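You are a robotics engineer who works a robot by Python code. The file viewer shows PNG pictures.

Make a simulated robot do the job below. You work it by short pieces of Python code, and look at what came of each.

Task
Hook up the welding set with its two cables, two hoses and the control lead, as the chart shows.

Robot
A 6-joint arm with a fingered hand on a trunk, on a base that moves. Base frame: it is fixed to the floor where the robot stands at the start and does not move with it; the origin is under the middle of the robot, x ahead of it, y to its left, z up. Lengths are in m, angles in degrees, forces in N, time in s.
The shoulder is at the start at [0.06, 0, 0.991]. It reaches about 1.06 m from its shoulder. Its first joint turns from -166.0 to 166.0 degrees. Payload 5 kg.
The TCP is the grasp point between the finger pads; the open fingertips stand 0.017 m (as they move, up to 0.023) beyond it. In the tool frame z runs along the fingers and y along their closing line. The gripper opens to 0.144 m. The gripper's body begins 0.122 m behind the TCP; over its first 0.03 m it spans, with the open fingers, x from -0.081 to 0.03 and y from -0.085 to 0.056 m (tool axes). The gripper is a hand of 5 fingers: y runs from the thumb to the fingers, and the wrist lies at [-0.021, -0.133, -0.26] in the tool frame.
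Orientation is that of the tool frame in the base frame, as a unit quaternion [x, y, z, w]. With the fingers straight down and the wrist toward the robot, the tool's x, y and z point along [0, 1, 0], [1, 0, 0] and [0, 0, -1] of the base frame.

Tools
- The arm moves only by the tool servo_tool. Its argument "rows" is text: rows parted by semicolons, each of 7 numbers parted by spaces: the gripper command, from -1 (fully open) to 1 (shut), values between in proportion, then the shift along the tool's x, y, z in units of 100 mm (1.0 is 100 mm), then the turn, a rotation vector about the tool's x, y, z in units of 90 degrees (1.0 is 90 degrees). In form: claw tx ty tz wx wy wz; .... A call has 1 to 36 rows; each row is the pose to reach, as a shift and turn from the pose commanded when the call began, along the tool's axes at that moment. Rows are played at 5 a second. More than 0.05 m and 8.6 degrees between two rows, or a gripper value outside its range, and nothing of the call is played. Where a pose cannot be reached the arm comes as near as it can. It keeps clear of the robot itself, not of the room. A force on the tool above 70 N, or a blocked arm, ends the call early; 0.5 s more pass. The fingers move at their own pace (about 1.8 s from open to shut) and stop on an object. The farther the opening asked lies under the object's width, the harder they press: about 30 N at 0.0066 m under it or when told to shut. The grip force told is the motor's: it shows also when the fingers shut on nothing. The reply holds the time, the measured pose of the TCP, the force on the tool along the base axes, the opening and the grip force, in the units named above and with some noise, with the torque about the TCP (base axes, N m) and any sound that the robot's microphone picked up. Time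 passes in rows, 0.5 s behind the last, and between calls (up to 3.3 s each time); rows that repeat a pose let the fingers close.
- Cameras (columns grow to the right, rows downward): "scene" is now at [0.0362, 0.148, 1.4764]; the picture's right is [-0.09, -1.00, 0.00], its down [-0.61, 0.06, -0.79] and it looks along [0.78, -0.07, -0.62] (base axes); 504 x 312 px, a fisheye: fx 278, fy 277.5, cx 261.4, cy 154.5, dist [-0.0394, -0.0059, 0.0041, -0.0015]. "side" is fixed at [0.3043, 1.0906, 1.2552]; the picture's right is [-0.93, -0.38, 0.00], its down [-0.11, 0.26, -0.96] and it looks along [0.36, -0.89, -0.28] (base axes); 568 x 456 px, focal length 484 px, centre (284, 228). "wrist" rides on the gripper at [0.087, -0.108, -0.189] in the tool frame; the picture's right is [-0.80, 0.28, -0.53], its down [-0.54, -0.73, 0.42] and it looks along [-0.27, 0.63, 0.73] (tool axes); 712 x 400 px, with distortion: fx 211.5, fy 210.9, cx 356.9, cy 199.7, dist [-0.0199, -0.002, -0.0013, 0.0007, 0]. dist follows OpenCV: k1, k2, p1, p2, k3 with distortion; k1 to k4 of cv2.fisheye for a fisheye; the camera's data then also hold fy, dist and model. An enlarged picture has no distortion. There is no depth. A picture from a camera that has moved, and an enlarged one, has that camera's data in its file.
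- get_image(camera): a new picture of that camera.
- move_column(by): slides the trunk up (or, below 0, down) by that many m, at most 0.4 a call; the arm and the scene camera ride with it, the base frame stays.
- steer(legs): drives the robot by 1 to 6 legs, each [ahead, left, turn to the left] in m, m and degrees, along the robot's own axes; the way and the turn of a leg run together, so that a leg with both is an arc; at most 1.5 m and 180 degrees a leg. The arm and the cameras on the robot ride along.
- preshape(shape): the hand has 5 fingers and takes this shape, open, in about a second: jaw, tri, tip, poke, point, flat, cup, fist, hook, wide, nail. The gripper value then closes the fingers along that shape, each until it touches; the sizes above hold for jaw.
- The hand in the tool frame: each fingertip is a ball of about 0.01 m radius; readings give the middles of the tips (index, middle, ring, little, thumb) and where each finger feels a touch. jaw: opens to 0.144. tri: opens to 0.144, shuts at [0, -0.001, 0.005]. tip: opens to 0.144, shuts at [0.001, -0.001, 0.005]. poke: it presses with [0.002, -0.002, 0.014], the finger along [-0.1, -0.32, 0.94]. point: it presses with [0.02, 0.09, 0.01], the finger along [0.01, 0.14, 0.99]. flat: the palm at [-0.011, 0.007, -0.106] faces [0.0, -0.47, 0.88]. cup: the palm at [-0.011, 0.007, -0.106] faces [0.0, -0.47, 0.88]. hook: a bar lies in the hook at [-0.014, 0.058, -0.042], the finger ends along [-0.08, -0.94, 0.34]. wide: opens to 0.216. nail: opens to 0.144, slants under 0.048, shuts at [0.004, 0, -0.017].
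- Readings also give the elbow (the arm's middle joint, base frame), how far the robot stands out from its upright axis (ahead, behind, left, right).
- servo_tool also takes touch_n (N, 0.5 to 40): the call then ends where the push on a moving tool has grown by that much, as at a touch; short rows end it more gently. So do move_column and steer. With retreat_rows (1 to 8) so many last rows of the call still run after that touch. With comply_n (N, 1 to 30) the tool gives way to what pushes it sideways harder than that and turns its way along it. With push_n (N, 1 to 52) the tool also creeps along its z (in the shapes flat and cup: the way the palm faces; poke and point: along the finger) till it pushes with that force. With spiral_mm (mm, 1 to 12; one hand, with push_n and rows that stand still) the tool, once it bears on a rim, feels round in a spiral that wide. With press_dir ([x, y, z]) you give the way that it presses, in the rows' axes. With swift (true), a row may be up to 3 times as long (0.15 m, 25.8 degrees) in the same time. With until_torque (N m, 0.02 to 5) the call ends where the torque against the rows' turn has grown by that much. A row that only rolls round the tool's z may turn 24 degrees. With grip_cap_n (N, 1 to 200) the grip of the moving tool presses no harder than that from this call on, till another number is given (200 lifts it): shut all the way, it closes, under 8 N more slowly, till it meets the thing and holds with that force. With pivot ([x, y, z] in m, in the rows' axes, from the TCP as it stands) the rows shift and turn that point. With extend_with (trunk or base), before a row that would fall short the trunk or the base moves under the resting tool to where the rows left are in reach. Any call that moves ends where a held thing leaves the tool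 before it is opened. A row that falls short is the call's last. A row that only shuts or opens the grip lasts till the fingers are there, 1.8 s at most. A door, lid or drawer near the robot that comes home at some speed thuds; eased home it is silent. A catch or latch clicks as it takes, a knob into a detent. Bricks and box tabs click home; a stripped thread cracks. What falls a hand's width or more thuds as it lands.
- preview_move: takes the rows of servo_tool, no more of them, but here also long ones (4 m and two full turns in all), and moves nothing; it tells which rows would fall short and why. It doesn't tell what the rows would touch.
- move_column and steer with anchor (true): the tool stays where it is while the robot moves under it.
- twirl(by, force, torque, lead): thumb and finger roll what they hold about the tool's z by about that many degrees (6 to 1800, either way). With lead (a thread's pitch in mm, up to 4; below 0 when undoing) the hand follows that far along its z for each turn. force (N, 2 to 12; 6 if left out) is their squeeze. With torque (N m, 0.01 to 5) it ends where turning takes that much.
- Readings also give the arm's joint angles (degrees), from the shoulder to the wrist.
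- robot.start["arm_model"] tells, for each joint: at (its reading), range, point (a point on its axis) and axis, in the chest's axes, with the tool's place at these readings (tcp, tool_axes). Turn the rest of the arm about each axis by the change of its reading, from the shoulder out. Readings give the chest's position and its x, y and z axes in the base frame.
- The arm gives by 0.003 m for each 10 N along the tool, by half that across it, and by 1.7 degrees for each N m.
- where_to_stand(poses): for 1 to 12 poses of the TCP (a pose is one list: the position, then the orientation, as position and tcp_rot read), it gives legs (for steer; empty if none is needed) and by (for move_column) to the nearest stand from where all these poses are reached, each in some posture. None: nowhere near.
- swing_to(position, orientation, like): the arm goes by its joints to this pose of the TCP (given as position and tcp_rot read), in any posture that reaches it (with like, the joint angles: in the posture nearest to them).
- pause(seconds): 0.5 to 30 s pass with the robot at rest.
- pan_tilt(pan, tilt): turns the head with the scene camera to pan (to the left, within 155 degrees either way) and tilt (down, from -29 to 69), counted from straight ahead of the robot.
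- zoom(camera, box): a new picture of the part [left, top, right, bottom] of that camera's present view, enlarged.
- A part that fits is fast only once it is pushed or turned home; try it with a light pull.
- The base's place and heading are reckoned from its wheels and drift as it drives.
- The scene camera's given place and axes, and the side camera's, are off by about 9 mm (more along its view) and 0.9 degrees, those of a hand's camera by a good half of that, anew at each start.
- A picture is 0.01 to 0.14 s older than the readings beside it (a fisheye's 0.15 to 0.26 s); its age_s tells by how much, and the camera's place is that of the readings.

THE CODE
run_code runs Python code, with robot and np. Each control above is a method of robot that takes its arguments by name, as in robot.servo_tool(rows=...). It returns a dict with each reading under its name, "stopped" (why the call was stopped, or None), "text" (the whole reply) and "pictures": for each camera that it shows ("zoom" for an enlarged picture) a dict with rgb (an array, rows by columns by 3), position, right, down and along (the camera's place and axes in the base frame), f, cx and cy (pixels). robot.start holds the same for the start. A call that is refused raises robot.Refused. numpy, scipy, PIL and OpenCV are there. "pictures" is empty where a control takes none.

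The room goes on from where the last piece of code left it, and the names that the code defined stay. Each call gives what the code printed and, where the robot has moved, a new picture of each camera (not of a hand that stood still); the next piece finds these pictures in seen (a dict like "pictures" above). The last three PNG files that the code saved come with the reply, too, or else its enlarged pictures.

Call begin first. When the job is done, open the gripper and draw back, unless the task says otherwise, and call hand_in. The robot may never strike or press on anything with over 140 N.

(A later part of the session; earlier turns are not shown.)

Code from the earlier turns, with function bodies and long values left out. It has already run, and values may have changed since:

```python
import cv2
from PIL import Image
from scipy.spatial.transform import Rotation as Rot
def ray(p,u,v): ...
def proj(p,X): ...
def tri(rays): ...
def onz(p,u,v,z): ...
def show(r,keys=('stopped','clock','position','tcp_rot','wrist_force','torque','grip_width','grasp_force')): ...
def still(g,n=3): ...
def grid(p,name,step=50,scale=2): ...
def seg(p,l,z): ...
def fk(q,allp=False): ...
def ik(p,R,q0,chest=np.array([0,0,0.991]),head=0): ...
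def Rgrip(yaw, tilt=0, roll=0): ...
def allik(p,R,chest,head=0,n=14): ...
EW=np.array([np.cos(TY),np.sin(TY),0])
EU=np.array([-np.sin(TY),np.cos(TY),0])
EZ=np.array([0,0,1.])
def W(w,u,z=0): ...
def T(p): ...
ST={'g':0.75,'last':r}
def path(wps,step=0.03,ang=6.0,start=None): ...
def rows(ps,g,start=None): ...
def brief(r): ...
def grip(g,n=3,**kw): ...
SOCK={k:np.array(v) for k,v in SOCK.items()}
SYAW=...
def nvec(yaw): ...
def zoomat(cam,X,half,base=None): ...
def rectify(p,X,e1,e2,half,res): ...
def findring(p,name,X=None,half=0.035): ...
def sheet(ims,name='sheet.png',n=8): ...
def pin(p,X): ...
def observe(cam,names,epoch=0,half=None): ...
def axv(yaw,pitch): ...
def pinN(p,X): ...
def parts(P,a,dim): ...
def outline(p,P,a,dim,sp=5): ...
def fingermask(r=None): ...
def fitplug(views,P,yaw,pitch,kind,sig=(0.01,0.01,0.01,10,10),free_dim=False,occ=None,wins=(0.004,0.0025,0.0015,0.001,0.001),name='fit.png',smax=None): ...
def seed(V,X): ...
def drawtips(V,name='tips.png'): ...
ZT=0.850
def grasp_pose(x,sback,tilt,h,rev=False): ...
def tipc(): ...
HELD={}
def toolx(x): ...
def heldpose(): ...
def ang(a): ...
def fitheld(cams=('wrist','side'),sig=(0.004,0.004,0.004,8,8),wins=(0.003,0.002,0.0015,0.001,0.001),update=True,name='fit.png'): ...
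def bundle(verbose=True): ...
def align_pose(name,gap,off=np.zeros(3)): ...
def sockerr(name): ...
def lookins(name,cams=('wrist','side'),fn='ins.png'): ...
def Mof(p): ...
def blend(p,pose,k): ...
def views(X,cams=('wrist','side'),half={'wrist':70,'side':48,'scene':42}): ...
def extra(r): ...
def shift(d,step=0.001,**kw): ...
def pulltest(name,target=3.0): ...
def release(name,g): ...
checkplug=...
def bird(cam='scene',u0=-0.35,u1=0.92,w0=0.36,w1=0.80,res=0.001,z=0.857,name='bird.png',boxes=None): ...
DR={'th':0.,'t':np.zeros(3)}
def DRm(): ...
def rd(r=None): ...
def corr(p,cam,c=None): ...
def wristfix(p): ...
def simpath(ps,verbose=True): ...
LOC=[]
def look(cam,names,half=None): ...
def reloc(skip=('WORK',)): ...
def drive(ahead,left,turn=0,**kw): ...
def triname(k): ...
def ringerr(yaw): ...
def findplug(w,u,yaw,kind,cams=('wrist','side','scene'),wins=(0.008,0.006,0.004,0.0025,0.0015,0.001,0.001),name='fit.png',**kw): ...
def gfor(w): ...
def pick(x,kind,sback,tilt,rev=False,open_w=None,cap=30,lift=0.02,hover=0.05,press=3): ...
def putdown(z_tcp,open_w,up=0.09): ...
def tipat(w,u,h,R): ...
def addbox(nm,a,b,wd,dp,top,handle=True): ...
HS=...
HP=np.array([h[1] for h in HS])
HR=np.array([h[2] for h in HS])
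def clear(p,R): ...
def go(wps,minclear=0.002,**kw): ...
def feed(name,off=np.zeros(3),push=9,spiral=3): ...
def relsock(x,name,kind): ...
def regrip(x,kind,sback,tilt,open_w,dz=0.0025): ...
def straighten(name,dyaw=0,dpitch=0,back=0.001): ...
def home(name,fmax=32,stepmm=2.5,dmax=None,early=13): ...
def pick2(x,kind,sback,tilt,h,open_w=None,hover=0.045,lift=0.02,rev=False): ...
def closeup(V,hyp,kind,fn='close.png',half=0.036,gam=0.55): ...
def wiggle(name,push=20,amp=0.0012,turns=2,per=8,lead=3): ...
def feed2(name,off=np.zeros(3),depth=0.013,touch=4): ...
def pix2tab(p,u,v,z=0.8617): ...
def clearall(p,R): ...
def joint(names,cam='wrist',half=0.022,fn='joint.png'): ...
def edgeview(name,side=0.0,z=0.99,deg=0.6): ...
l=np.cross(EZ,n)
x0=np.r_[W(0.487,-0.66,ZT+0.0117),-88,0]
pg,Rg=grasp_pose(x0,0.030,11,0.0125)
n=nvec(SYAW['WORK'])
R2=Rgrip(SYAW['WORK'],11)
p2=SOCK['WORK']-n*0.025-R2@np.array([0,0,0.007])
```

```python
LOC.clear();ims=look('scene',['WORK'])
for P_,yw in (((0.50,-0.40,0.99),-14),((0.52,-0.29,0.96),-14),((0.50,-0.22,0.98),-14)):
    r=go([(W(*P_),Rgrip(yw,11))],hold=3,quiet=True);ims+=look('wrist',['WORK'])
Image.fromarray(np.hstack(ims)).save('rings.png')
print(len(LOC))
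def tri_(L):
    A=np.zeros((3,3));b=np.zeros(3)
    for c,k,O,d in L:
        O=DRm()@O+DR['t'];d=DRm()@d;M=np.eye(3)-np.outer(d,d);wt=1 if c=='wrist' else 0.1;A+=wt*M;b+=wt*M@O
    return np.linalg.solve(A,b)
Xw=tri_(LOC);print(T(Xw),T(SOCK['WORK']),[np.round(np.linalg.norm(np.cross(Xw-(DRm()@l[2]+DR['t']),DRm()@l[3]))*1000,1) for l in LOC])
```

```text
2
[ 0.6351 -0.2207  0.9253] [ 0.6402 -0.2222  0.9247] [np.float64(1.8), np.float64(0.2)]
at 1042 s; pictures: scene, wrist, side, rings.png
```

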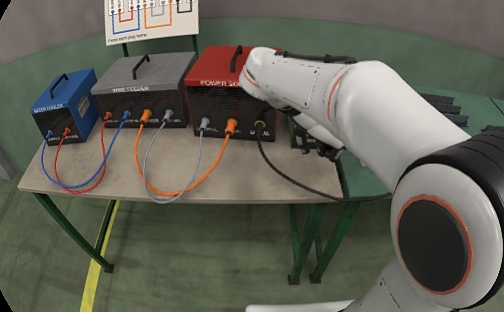

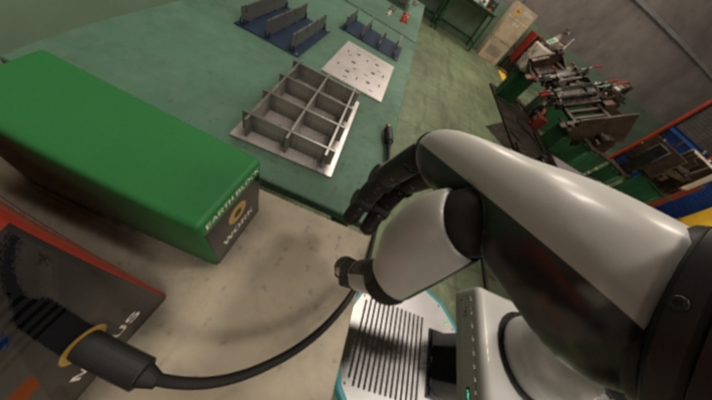

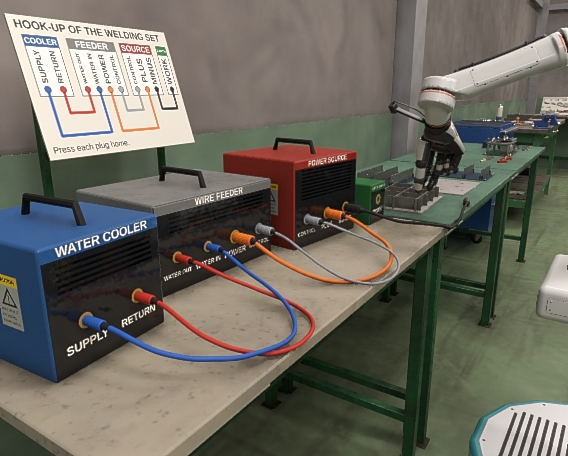

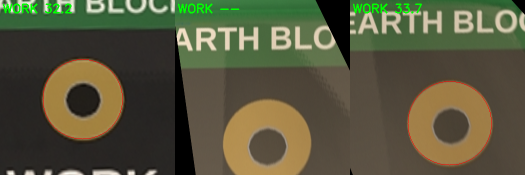

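```python
dlt=SOCK['WORK']-Xw;DR['t']=DR['t']+np.r_[dlt[:2],0]
ims=[]
for P_,yw in (((0.51,-0.31,0.96),-14),((0.50,-0.36,0.965),10),((0.53,-0.25,0.96),-14),((0.53,-0.25,0.96),25)):
    r=go([(W(*P_),Rgrip(yw,11))],hold=3,quiet=True);ims+=look('wrist',['WORK'])
Image.fromarray(np.hstack(ims)).save('rings.png')
print(len(LOC))
Xw=tri_(LOC);print(T(Xw),T(SOCK['WORK']),[np.round(np.linalg.norm(np.cross(Xw-(DRm()@l[2]+DR['t']),DRm()@l[3]))*1000,1) for l in LOC])
```

```text
6
[ 0.6398 -0.2224  0.9247] [ 0.6402 -0.2222  0.9247] [np.float64(1.9), np.float64(0.6), np.float64(0.7), np.float64(0.5), np.float64(0.4), np.float64(0.5)]
at 1050 s; pictures: scene, wrist, side, rings.png
```

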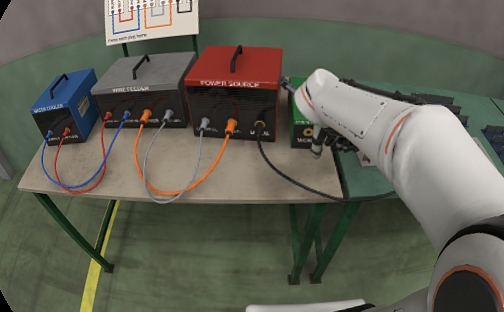

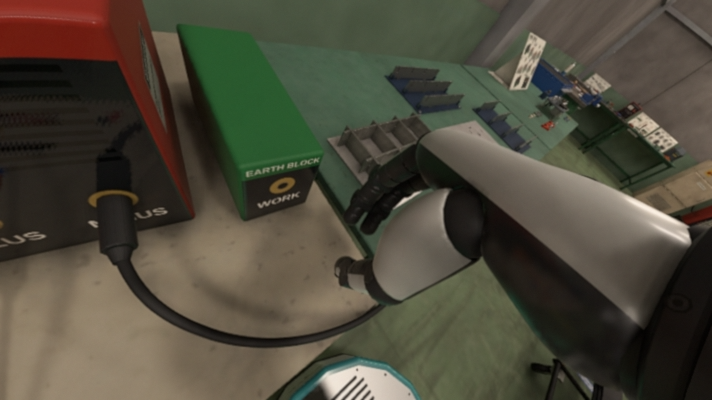

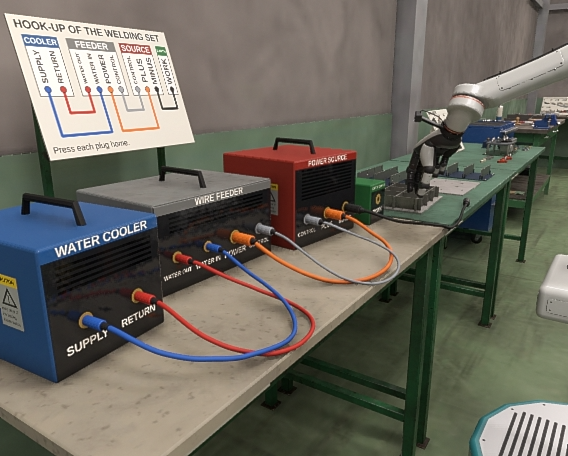

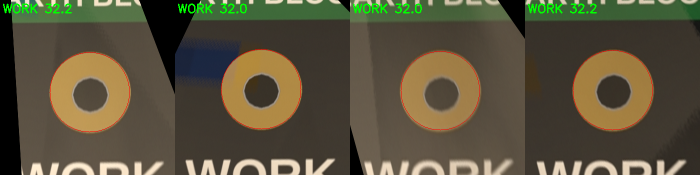

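```python
dlt=SOCK['WORK']-Xw;DR['t']=DR['t']+np.r_[dlt[:2],0];rd()
w=corr(robot.get_image(camera='wrist')['pictures']['wrist'],'wrist')
G=np.arange(0.86,0.60,-0.0004)[:,None,None]*EW+np.arange(-0.14,-0.31,-0.0004)[None,:,None]*EU+0.965*EZ
z=corr(wristfix(robot.zoom(camera='wrist',box=[160,10,360,230])['pictures']['zoom']),'wrist')
m=pinN(z,G.reshape(-1,3)).reshape(*G.shape[:2],2).astype(np.float32)
im=cv2.remap(np.ascontiguousarray(z['rgb']),m[...,0],m[...,1],cv2.INTER_LINEAR)
for du in (-0.05,0.05):
    n=nvec(SYAW['WORK']);l=np.cross(EZ,n)
    q=[T(SOCK['WORK']+l*du+n*s) for s in (0,0.2)]
    cv2.line(im,*[(int((-0.14-k[1])/0.0004),int((0.86-k[0])/0.0004)) for k in q],(255,0,255),1)
Image.fromarray(im).save('earth.png')
r=go([(W(0.48,-0.35,1.0),Rgrip(-20,11)),(W(0.47,-0.5,0.99),Rgrip(-60,11)),(W(0.475,-0.60,0.94),Rgrip(-88,11))],hold=2)
V=views(W(0.487,-0.65,0.862),('wrist','side'));closeup(V,[(x0[:3],axv(x0[3],0))],'pow',half=0.07)
```

```text
clear (0.0904, 'ixDIP', 'earth')
sim: n 20 err 0.0000 maxstep 5.0 end [26, 30, 0, 78, -71, 118, 106] minJ6 52 minJ2 -11
t 1054.9 stop None wuz [ 0.4756 -0.5993  0.94  ] yaw -88.1 tilt 11.0 F [-0.16, -0.14, -0.08] Tq [0.02, -0.03, 0.01] gw 0.0376 gf 0.1 q [26.0, 29.6, 0.0, 78.1, -70.0, 117.7, 107.0]
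at 1055 s; pictures: scene, wrist, side, earth.png, close.png
```

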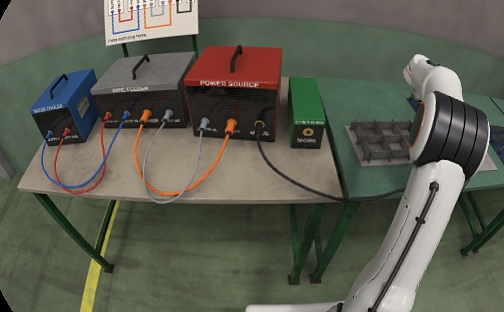

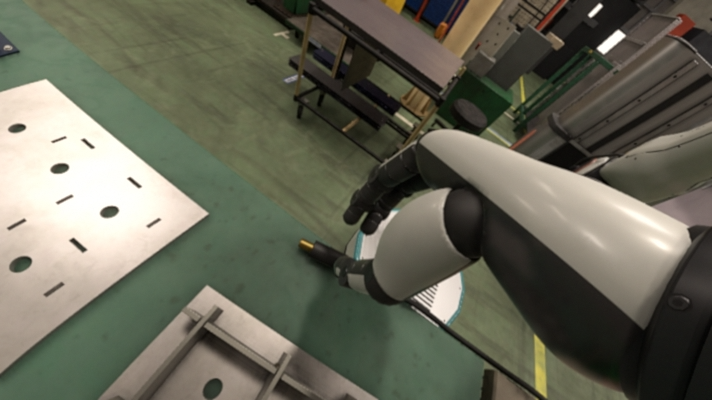

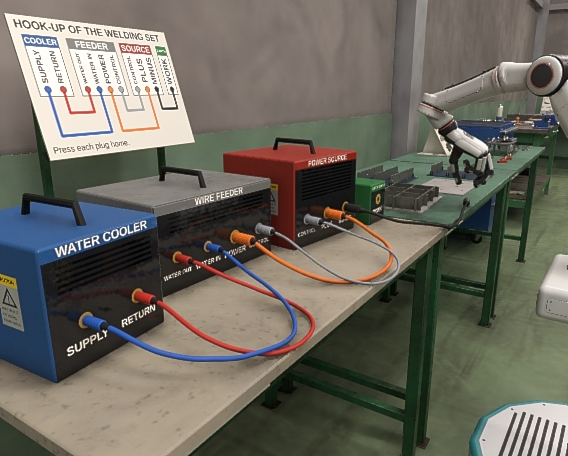

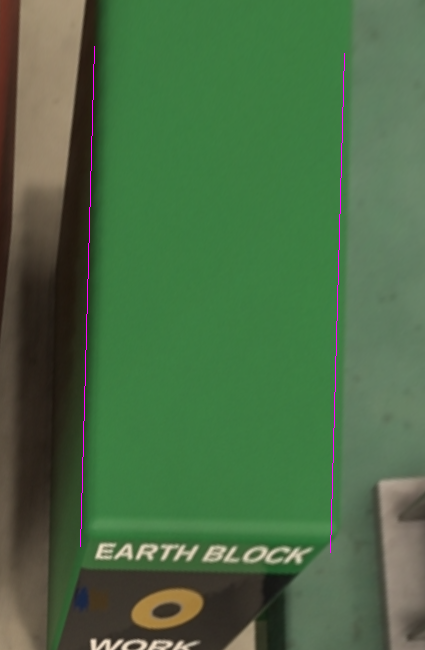

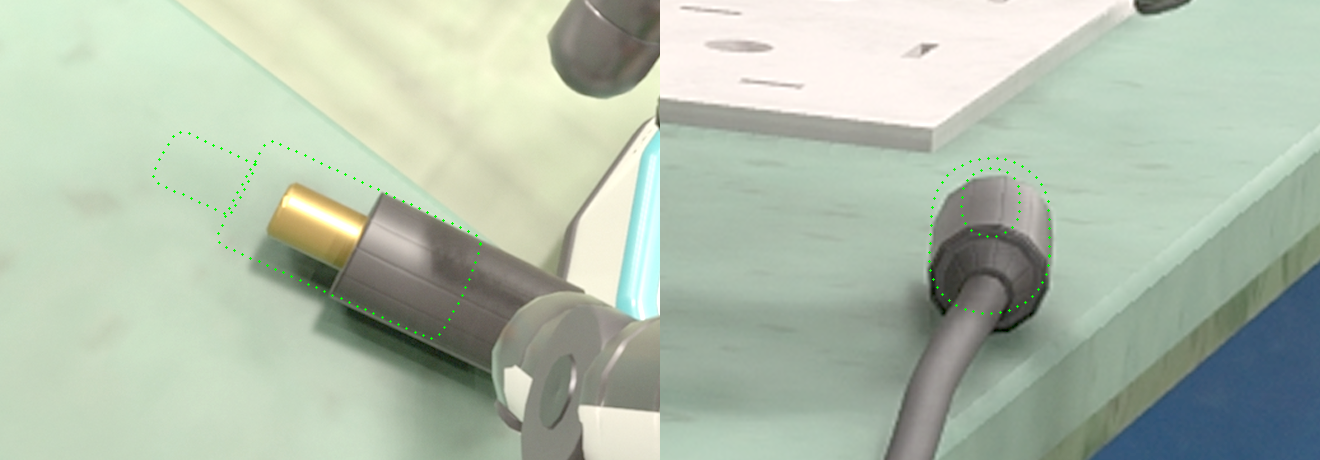

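```python
r=go([(W(0.47,-0.575,0.925),Rgrip(-88,11))],hold=2,quiet=True)
x=findplug(0.480,-0.632,-88,'pow',cams=('wrist','side'),wins=(0.005,0.004,0.0025,0.0015,0.001,0.001),occ=fingermask(),name='fit2.png')
pg,Rg=grasp_pose(x,0.030,11,0.0135);X=pg+HP@Rg.T
print([(HS[i][0],np.round(T(X[i]),3).tolist(),HR[i]) for i in range(len(HS)) if T(X[i])[0]+HR[i]>0.53 and X[i][2]-HR[i]<0.96])
```

```text
fit wuz [ 0.4826 -0.6346  0.8632] yaw -88.4 pitch 2.3 dim  n [139, 25] inl 0.89
[('thumbbase', [0.525, -0.578, 0.978], np.float64(0.026)), ('thumbMCP', [0.533, -0.58, 0.943], np.float64(0.017)), ('thumbIP', [0.521, -0.592, 0.897], np.float64(0.013))]
at 1056 s; pictures: scene, wrist, side, fit2.png
```

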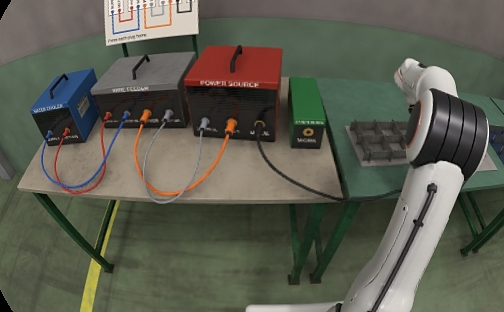

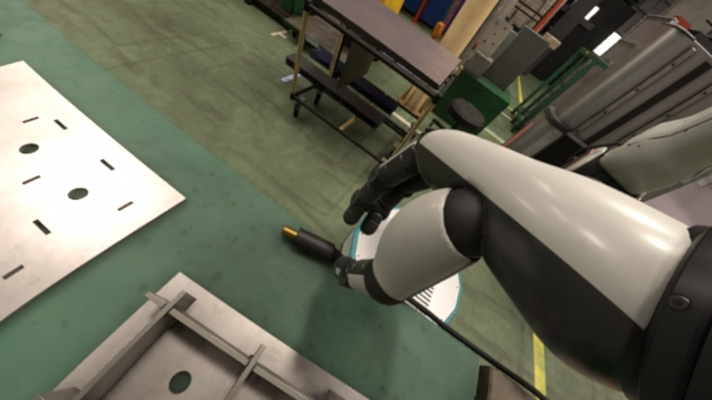

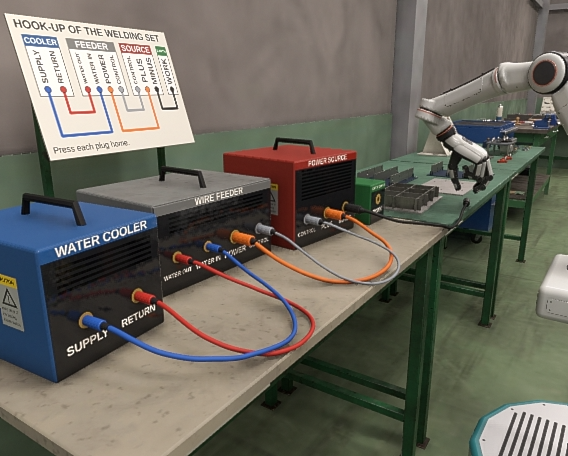

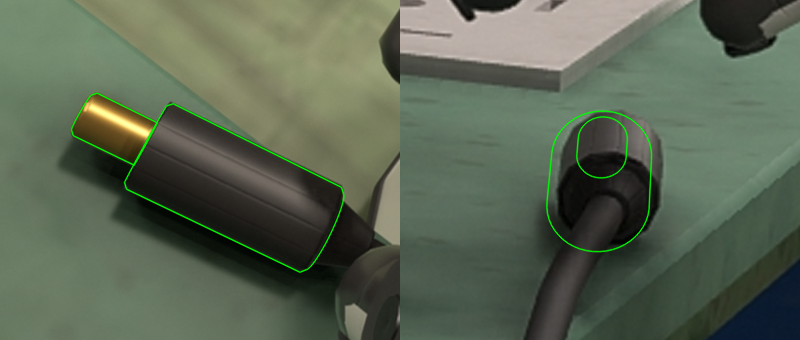

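```python
V=views(x[:3]-axv(x[3],0)*0.012,('wrist',))
x=fitplug(V,W(0.4817,-0.6346,0.8617),-88.4,0,'pow',sig=(0.005,0.005,0.0005,5,1),wins=(0.003,0.002,0.001,0.001),occ=fingermask(),name='fit2.png')
r=pick2(x,'pow',0.030,11,0.0125,open_w=0.036,hover=0.04,lift=0.02)
xh=fitheld(cams=('wrist',),sig=(0.003,0.003,0.001,5,2))
```

```text
fit wuz [ 0.4838 -0.634   0.8662] yaw -88.2 pitch 2.4 dim  n [142] inl 0.96
clear (0.2358, 'wrist', 'earth')
sim: n 5 err 0.0000 maxstep 0.4 end [26, 34, 0, 82, -65, 108, 116] minJ6 108 minJ2 33
t 1060.4 stop None wuz [ 0.4761 -0.6028  0.8673] yaw -88.2 tilt 10.9 F [-0.06, 0.05, 0.02] Tq [0.05, 0.0, 0.01] gw 0.0376 gf 0.1 q [26.3, 33.5, 0.0, 82.4, -64.7, 107.6, 116.1]
  | touch: [-, -, -, -, [-0.0096, -0.0307, 0.0158]]
t 1063.2 stop None wuz [ 0.4757 -0.6029  0.8675] yaw -88.2 tilt 10.9 F [-1.03, 0.42, 1.02] Tq [0.03, 0.04, -0.02] gw 0.0226 gf 5.3 q [26.3, 33.5, 0.0, 82.4, -64.8, 107.7, 116.1]
  | touch: [[0.0119, 0.0101, 0.0076], [-0.0104, 0.0199, 0.0168], -, -, [0.0, -0.0123, 0.005]]
t 1064.5 stop None wuz [ 0.4739 -0.6042  0.8683] yaw -88.2 tilt 10.8 F [-3.19, -0.08, 1.84] Tq [-0.02, 0.13, 0.01] gw 0.0201 gf 30.1 q [26.4, 33.5, 0.0, 82.4, -65.0, 107.8, 116.0]
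  | touch: [[0.0113, 0.0128, 0.0064], [-0.0127, 0.0146, 0.009], -, -, [0.0, -0.0111, 0.0046]]
clear (0.2437, 'wrist', 'earth')
t 1065.9 stop None wuz [ 0.4757 -0.6033  0.8881] yaw -88.2 tilt 11.0 F [0.1, 0.5, -1.0] Tq [-0.02, 0.0, 0.0] gw 0.0192 gf 30.1 q [26.3, 32.4, 0.0, 81.2, -66.1, 110.4, 113.7]
  | touch: [[0.0108, 0.0123, 0.006], [-0.0132, 0.0129, 0.0046], -, -, [0.0, -0.0103, 0.0047]]
fit wuz [ 0.4837 -0.6318  0.8869] yaw -96.6 pitch 0.1 dim  n [90] inl 0.73
 in tool [28.8086 -0.68    6.8023] [0.9713 0.1476 0.1866] change mm [-2.5698 -0.5297 -0.6098] deg 8.8
at 1066 s; pictures: scene, wrist, side, fit2.png, fit.png
```

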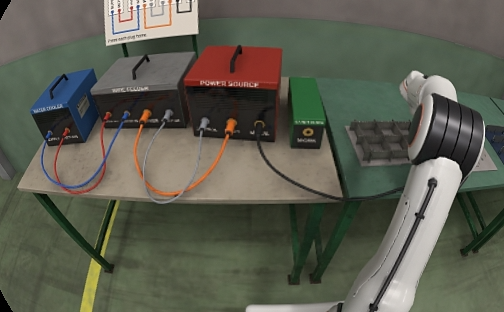

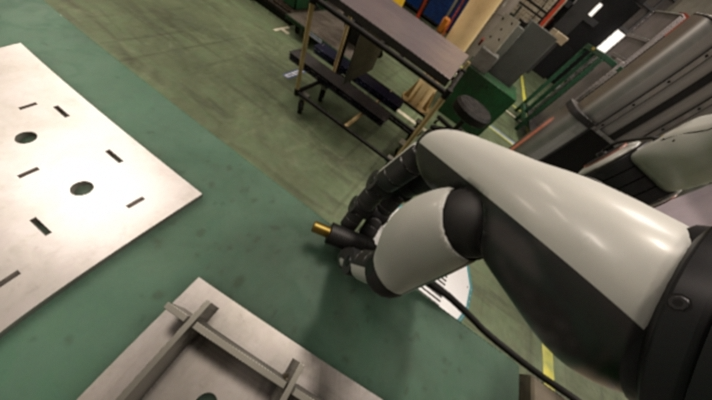

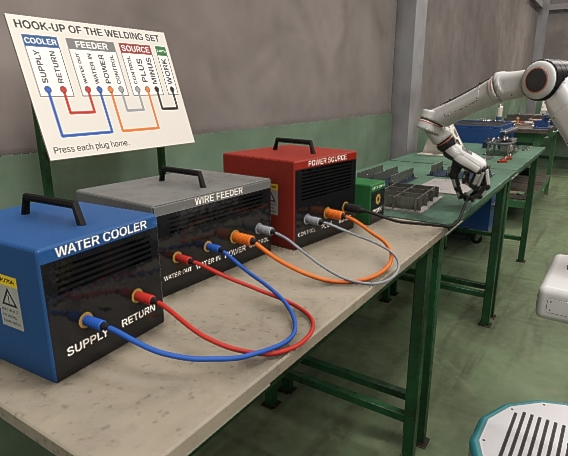

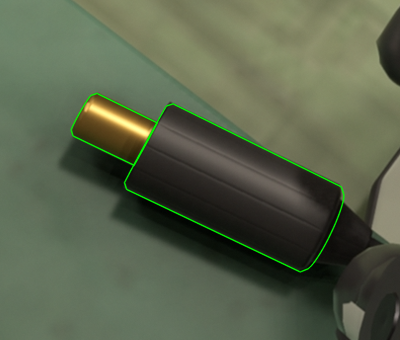

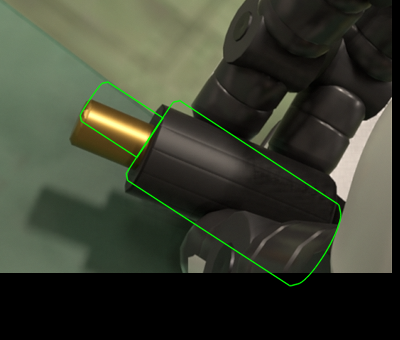

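```python
HELD['P']=np.array([0.0305,-0.001,0.011]);HELD['a']=np.array([0.982,0,0.19]);HELD['a']/=np.linalg.norm(HELD['a'])
xh=fitheld(cams=('wrist',),sig=(0.003,0.003,0.001,5,2),name='fit2.png')
r=go([(W(0.475,-0.56,0.92),Rgrip(-82,11)),(W(0.48,-0.45,0.935),Rgrip(-62,11)),(W(0.50,-0.33,0.935),Rgrip(-38,11))],step=0.015,ang=4,hold=2);extra(r)
```

```text
fit wuz [ 0.4847 -0.6319  0.8825] yaw -84.5 pitch 0.3 dim  n [88] inl 0.99
 in tool [28.3169 -1.5558 11.236 ] [ 0.9807 -0.0628  0.1852] change mm [-2.1831 -0.5558  0.236 ] deg 3.6
clear (0.1063, 'thumbIP', 'earth')
sim: n 21 err 0.0000 maxstep 2.3 end [-7, 6, 0, 111, -66, 95, 110] minJ6 95 minJ2 6
t 1071.3 stop None wuz [ 0.4996 -0.3291  0.9333] yaw -38.2 tilt 10.7 F [0.01, -0.18, -1.37] Tq [0.01, 0.0, -0.02] gw 0.0185 gf 29.7 q [-6.2, 6.5, 0.0, 110.6, -65.5, 94.8, 109.6]
  | touch: [[0.0121, 0.0111, 0.0067], [-0.0125, 0.0139, 0.0057], -, -, [-0.0002, -0.0117, 0.0058]]
at 1071 s; pictures: scene, wrist, side, fit2.png
```

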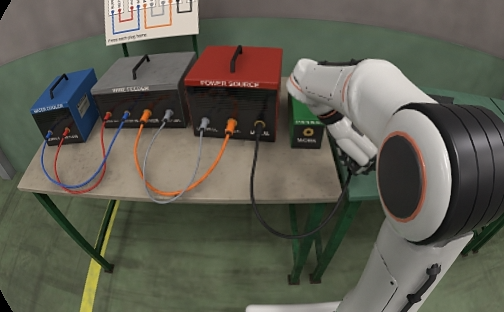

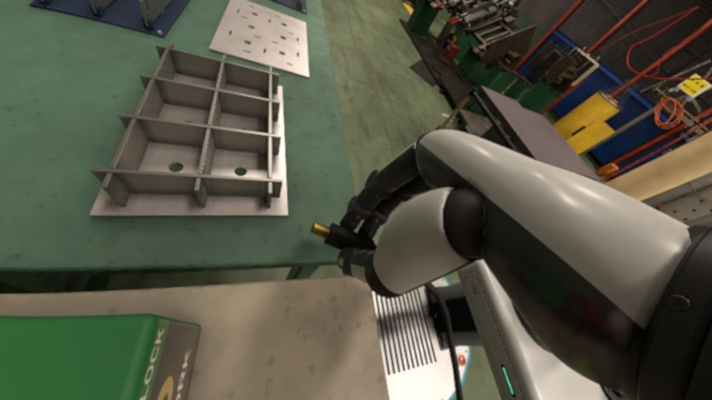

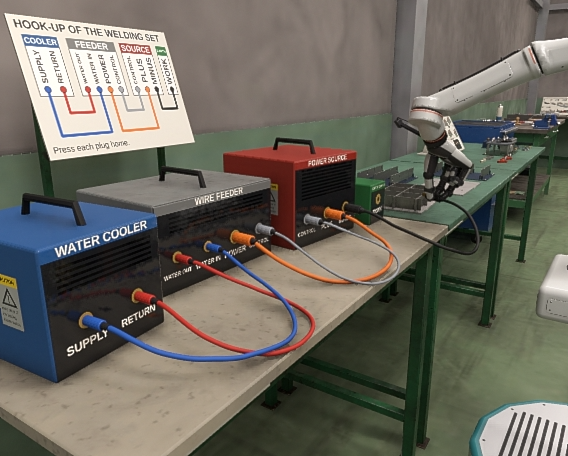

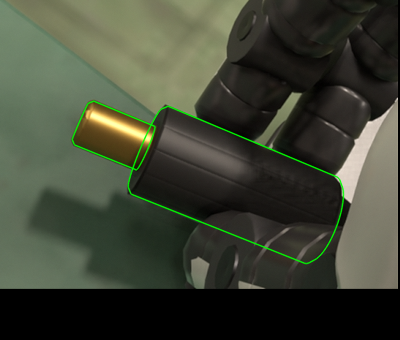

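```python
pa,Ra=align_pose('WORK',0.02)
r=go([(W(0.535,-0.25,0.935),Rgrip(-22,11)),(pa,Ra)],step=0.012,ang=3,hold=3);extra(r)
xh=fitheld(cams=('wrist','side'),sig=(0.003,0.003,0.003,5,4))
V=lookins('WORK')
```

```text
clear (0.0516, 'thumbIP', 'earth')
sim: n 13 err 0.0000 maxstep 1.6 end [-17, 13, 0, 103, -66, 89, 104] minJ6 89 minJ2 6
t 1074.6 stop None wuz [ 0.5729 -0.2217  0.93  ] yaw -17.6 tilt 10.9 F [0.27, -0.35, -1.1] Tq [-0.02, -0.03, 0.02] gw 0.0191 gf 29.9 q [-17.2, 12.7, 0.0, 103.4, -66.0, 88.9, 104.5]
  | touch: [[0.0108, 0.0108, 0.0059], [-0.0127, 0.0124, 0.005], -, -, [0.0013, -0.0117, 0.0067]]
fit wuz [ 0.6031 -0.2222  0.9252] yaw -15.4 pitch 1.6 dim  n [92, 39] inl 0.88
 in tool [28.7084 -2.2246 10.4992] [ 0.9863 -0.0398  0.1604] change mm [ 0.3915 -0.6688 -0.7367] deg 2.0
tip vs socket (in,left,up) mm [-19.6808  -1.4963   0.9507]
at 1075 s; pictures: scene, wrist, side, fit.png, ins.png
```

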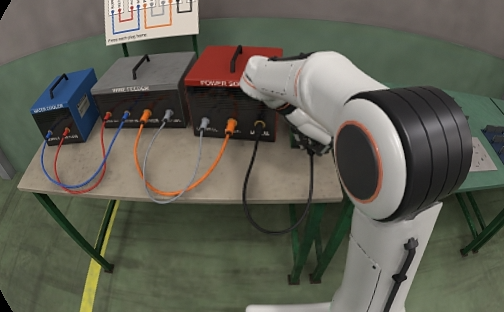

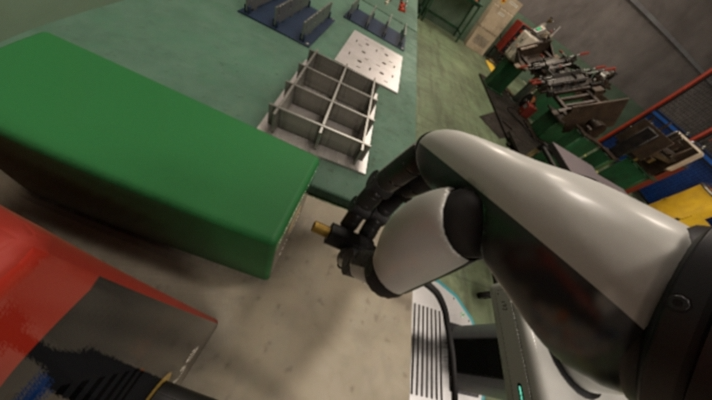

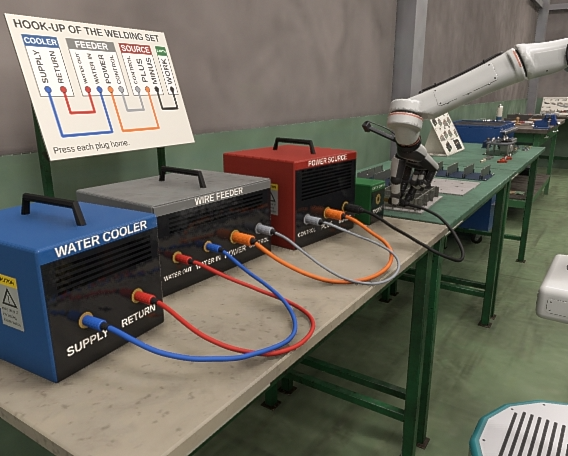

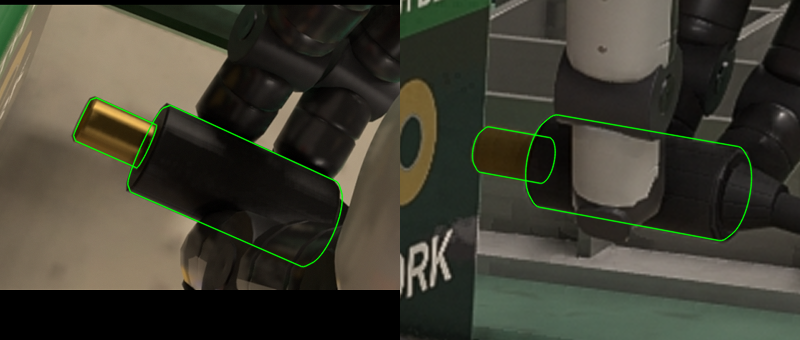

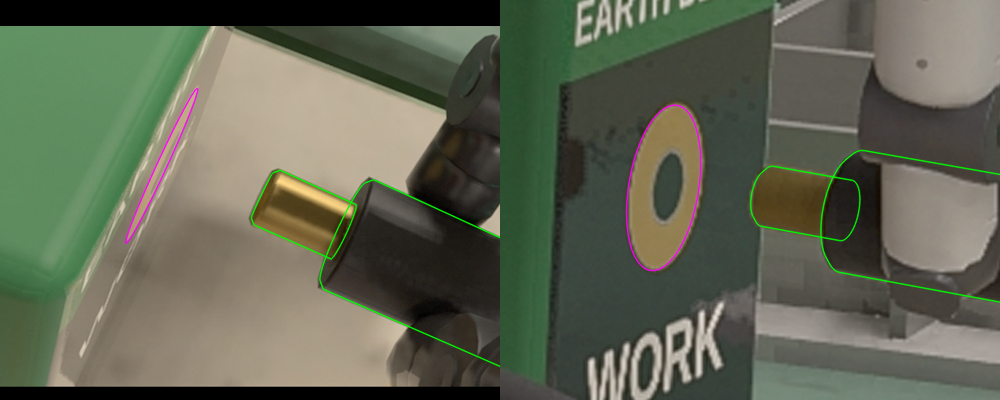

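```python
p,R=align_pose('WORK',0.008);r=go([(p,R)],step=0.006,hold=2,touch_n=4,quiet=True)
e=feed2('WORK')
if e[0]>2.5:
    r=wiggle('WORK',10,amp=0.0008,turns=1,lead=3)
V=lookins('WORK')
```

```text
before [-3.0162  0.8593  0.0893] clear (0.0354, 'thumbIP', 'earth')
t 1080.6 stop stopped in row 13: the force on the tool changed by as much as was asked; the commanded pose now lies on the row's line, as far along as the tool got wuz [ 0.5981 -0.2232  0.9301] yaw -16.3 tilt 9.1 F [-1.0, -0.5, -0.6] Tq [-0.08, -0.06, 0.03] gw 0.0182 gf 30.0 q [-15.8, 16.7, 0.0, 97.8, -65.7, 89.9, 99.7]
fed [ 5.3768 -1.1313 -0.5182] [-1.0, -0.5, -0.6]
  | touch: [[0.0108, 0.0103, 0.0066], [-0.0129, 0.0119, 0.0049], -, -, [-0.0004, -0.0127, 0.0052]]
t 1083.3 stop None wuz [ 0.6035 -0.2241  0.9289] yaw -16.8 tilt 9.0 F [-8.1, 0.6, 1.4] Tq [0.01, -0.07, -0.08] gw 0.0177 gf 29.9 q [-15.6, 17.9, 0.0, 96.3, -65.8, 90.7, 99.3]
  | touch: [[0.0126, 0.0103, 0.0063], [-0.0131, 0.0132, 0.006], -, -, [0.0002, -0.0115, 0.0066]]
[10.8112 -2.3498 -1.7561] (0.0208, 'thumbIP', 'earth')
tip vs socket (in,left,up) mm [10.8112 -2.3498 -1.7561]
at 1083 s; pictures: scene, wrist, side, ins.png
```

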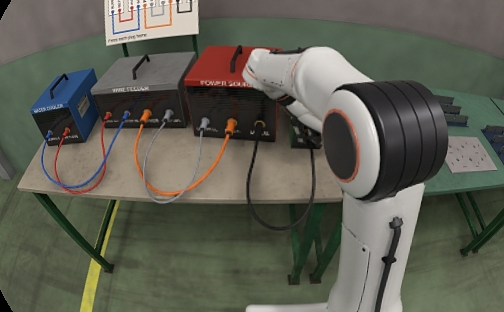

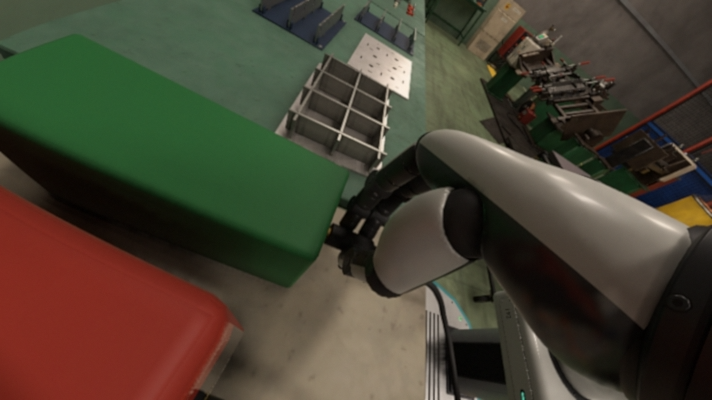

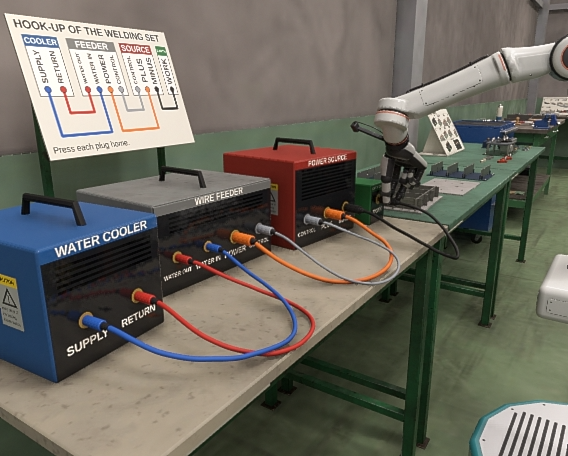

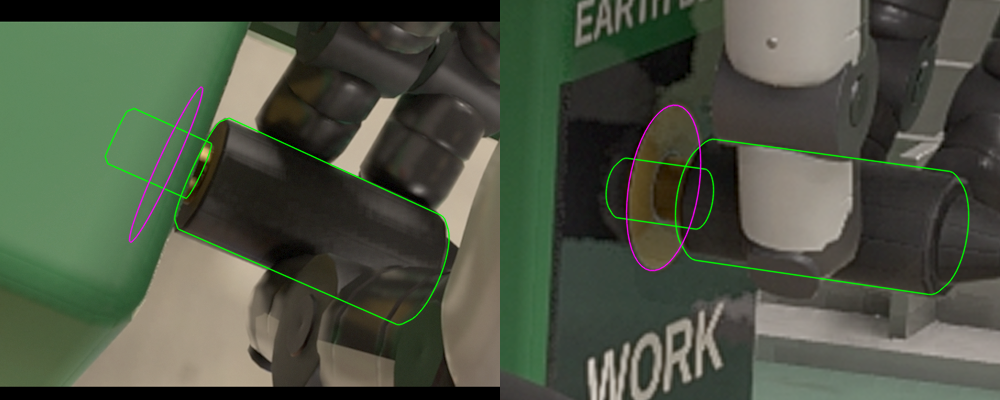

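```python
r=wiggle('WORK',22,amp=0.001,turns=2,lead=2)
V=lookins('WORK')
```

```text
t 1087.5 stop None wuz [ 0.6089 -0.2232  0.9309] yaw -17.1 tilt 8.6 F [-22.2, 1.6, 4.3] Tq [-0.01, 0.06, -0.22] gw 0.0172 gf 30.1 q [-15.3, 19.3, 0.0, 94.3, -65.9, 91.7, 98.1]
  | touch: [[0.0103, 0.0101, 0.0068], [-0.0131, 0.0128, 0.0068], -, -, [-0.0036, -0.0124, 0.0042]]
[16.1296 -1.4885 -0.0754] (0.015, 'thumbIP', 'earth')
tip vs socket (in,left,up) mm [16.1296 -1.4885 -0.0754]
at 1088 s; pictures: scene, wrist, side, ins.png
```

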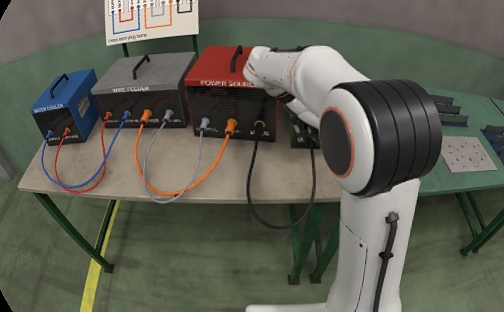

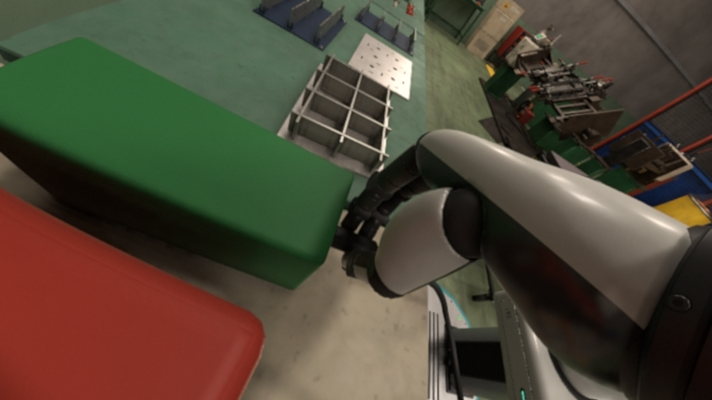

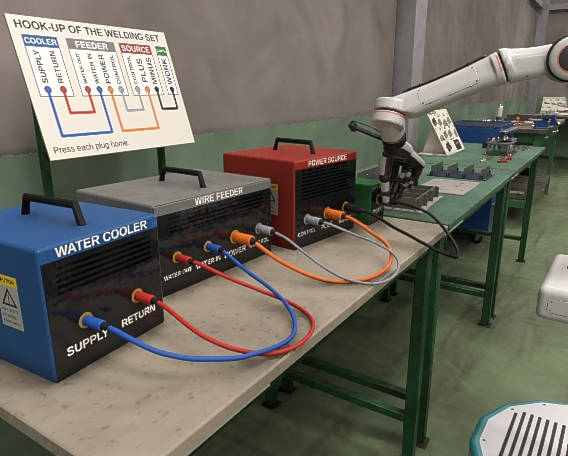

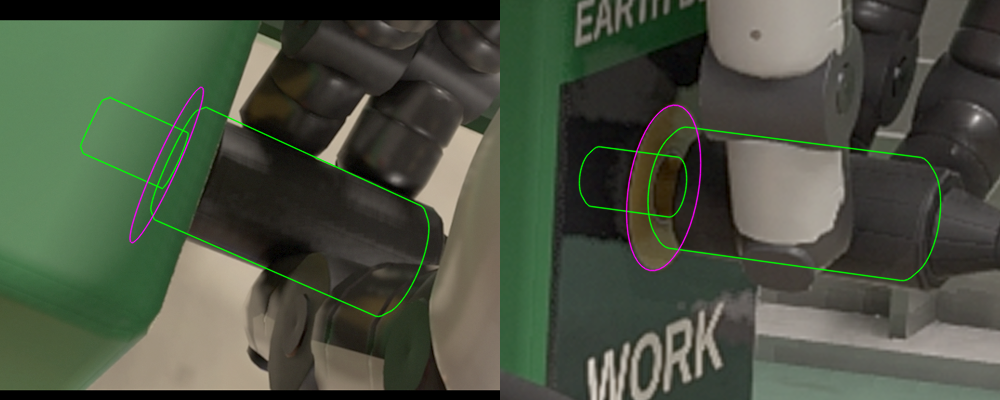

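```python
def pinmoment(name):
    r=ST['last'];p,R=rd();n=nvec(SYAW[name]);l=np.cross(EZ,n);Q=SOCK[name]+n*0.007
    F=np.array(r.get('mean force',r['wrist_force']));M=np.array(r['torque'])+np.cross(p-Q,F)
    print('F(n,l,z)',np.round([F@n,F@l,F[2]],1),'M(l,z)',np.round([M@l,M[2]],3));return M,Q
n=nvec(SYAW['WORK']);l=np.cross(EZ,n)
M,Q=pinmoment('WORK')
p,R=rd();Qr=Rot.from_rotvec(np.radians(-1.3)*EZ+np.radians(1.2)*l).as_matrix()
r=go([(Q+Qr@(p-Q),Qr@R)],step=0.001,ang=0.5,hold=3,minclear=-0.005,check=False);extra(r);pinmoment('WORK')
r=wiggle('WORK',24,amp=0.001,turns=2,lead=2);pinmoment('WORK')
```

```text
F(n,l,z) [-21.9  -3.9   4.3] M(l,z) [ 0.083 -0.114]
clear (0.0132, 'thumbIP', 'earth')
t 1089.0 stop None wuz [ 0.61   -0.2234  0.9311] yaw -18.2 tilt 7.5 F [-19.85, 2.0, 2.29] Tq [0.01, 0.05, -0.17] gw 0.0172 gf 30.0 q [-15.2, 20.4, 0.0, 92.5, -66.2, 94.0, 97.0]
  | touch: [[0.01, 0.0092, 0.0073], [-0.0124, 0.0129, 0.006], -, -, [-0.0035, -0.0123, 0.0053]]
F(n,l,z) [-19.7  -2.9   2.3] M(l,z) [ 0.009 -0.103]
t 1093.2 stop None wuz [ 0.6163 -0.2228  0.9313] yaw -18.4 tilt 7.5 F [-22.1, 1.9, 4.6] Tq [0.0, 0.09, -0.21] gw 0.0172 gf 29.7 q [-15.1, 21.5, 0.0, 90.8, -66.3, 94.6, 96.3]
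  | touch: [[0.0102, 0.0102, 0.0068], [-0.0135, 0.0128, 0.0061], -, -, [-0.0063, -0.0125, 0.0051]]
  | heard: snap
[23.3865 -2.0284 -0.5789] (0.006, 'thumbIP', 'earth')
F(n,l,z) [-21.9  -3.5   4.6] M(l,z) [ 0.084 -0.13 ]
at 1093 s; pictures: scene, wrist, side
```

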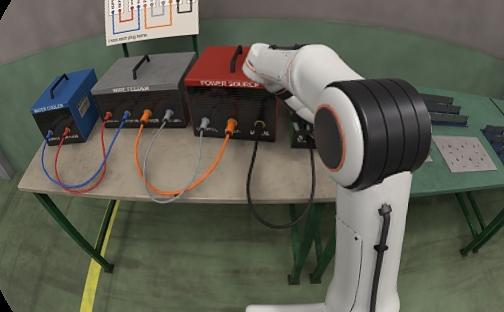

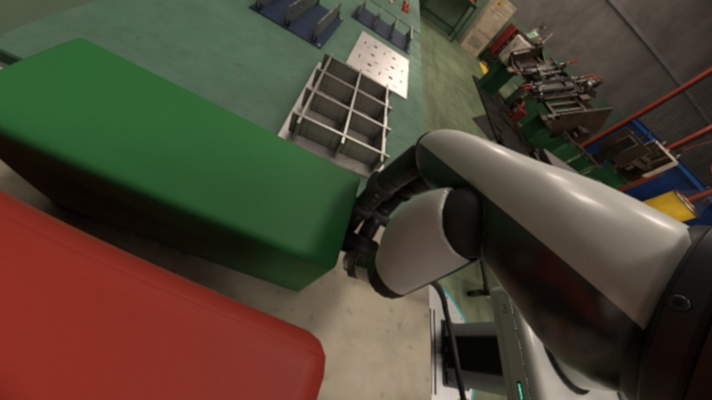

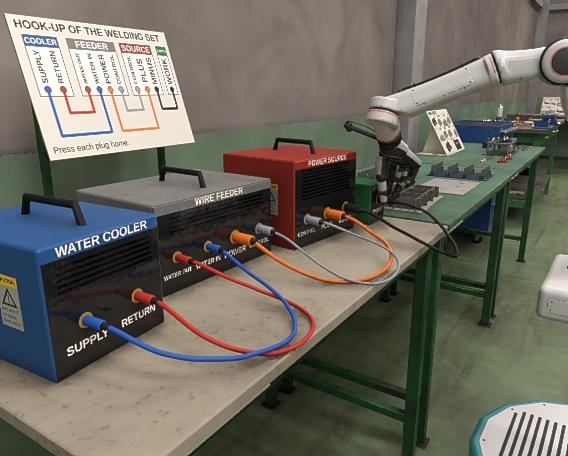

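```python
pulltest('WORK')
r=shift(n*0.0008,hold=2,quiet=True)
r=release('WORK',gfor(0.036))
r=go([edgeview('WORK',z=0.985)],step=0.01,hold=2,quiet=True)
joint(['WORK'])
V=checkplug('WORK','pow')
```

```text
axial -14.6 depth 22.7 
  axial -7.1 depth 21.7 
  axial -2.0 depth 21.1 
  axial 2.7 depth 21.4 
t 1103.0 stop None wuz [ 0.6141 -0.2228  0.9321] yaw -17.7 tilt 8.0 F [0.19, -0.23, 0.24] Tq [0.02, 0.02, -0.01] gw 0.0364 gf 0.1 q [-15.2, 20.4, 0.0, 92.4, -66.2, 93.3, 97.1]
clear (0.0179, 'thumbIP', 'earth')
sim: n 8 err 0.0000 maxstep 1.0 end [-17, 13, 0, 93, -69, 101, 91] minJ6 93 minJ2 13
t 1105.3 stop None wuz [ 0.5841 -0.2211  0.9902] yaw -17.7 tilt 8.0 F [-0.5, 0.0, 0.0] Tq [0.0, -0.02, 0.0] gw 0.0364 gf 0.1 q [-16.3, 13.4, 0.0, 93.4, -68.4, 100.3, 91.2]
WORK camera in front of panel by deg 1.5 dist 0.277
fit wuz [ 0.6394 -0.222   0.9251] yaw -13.2 pitch 0.7 dim  n [111, 65] inl 0.84
WORK body face vs panel mm -0.8
at 1106 s; pictures: scene, wrist, side, joint.png, fit.png
```

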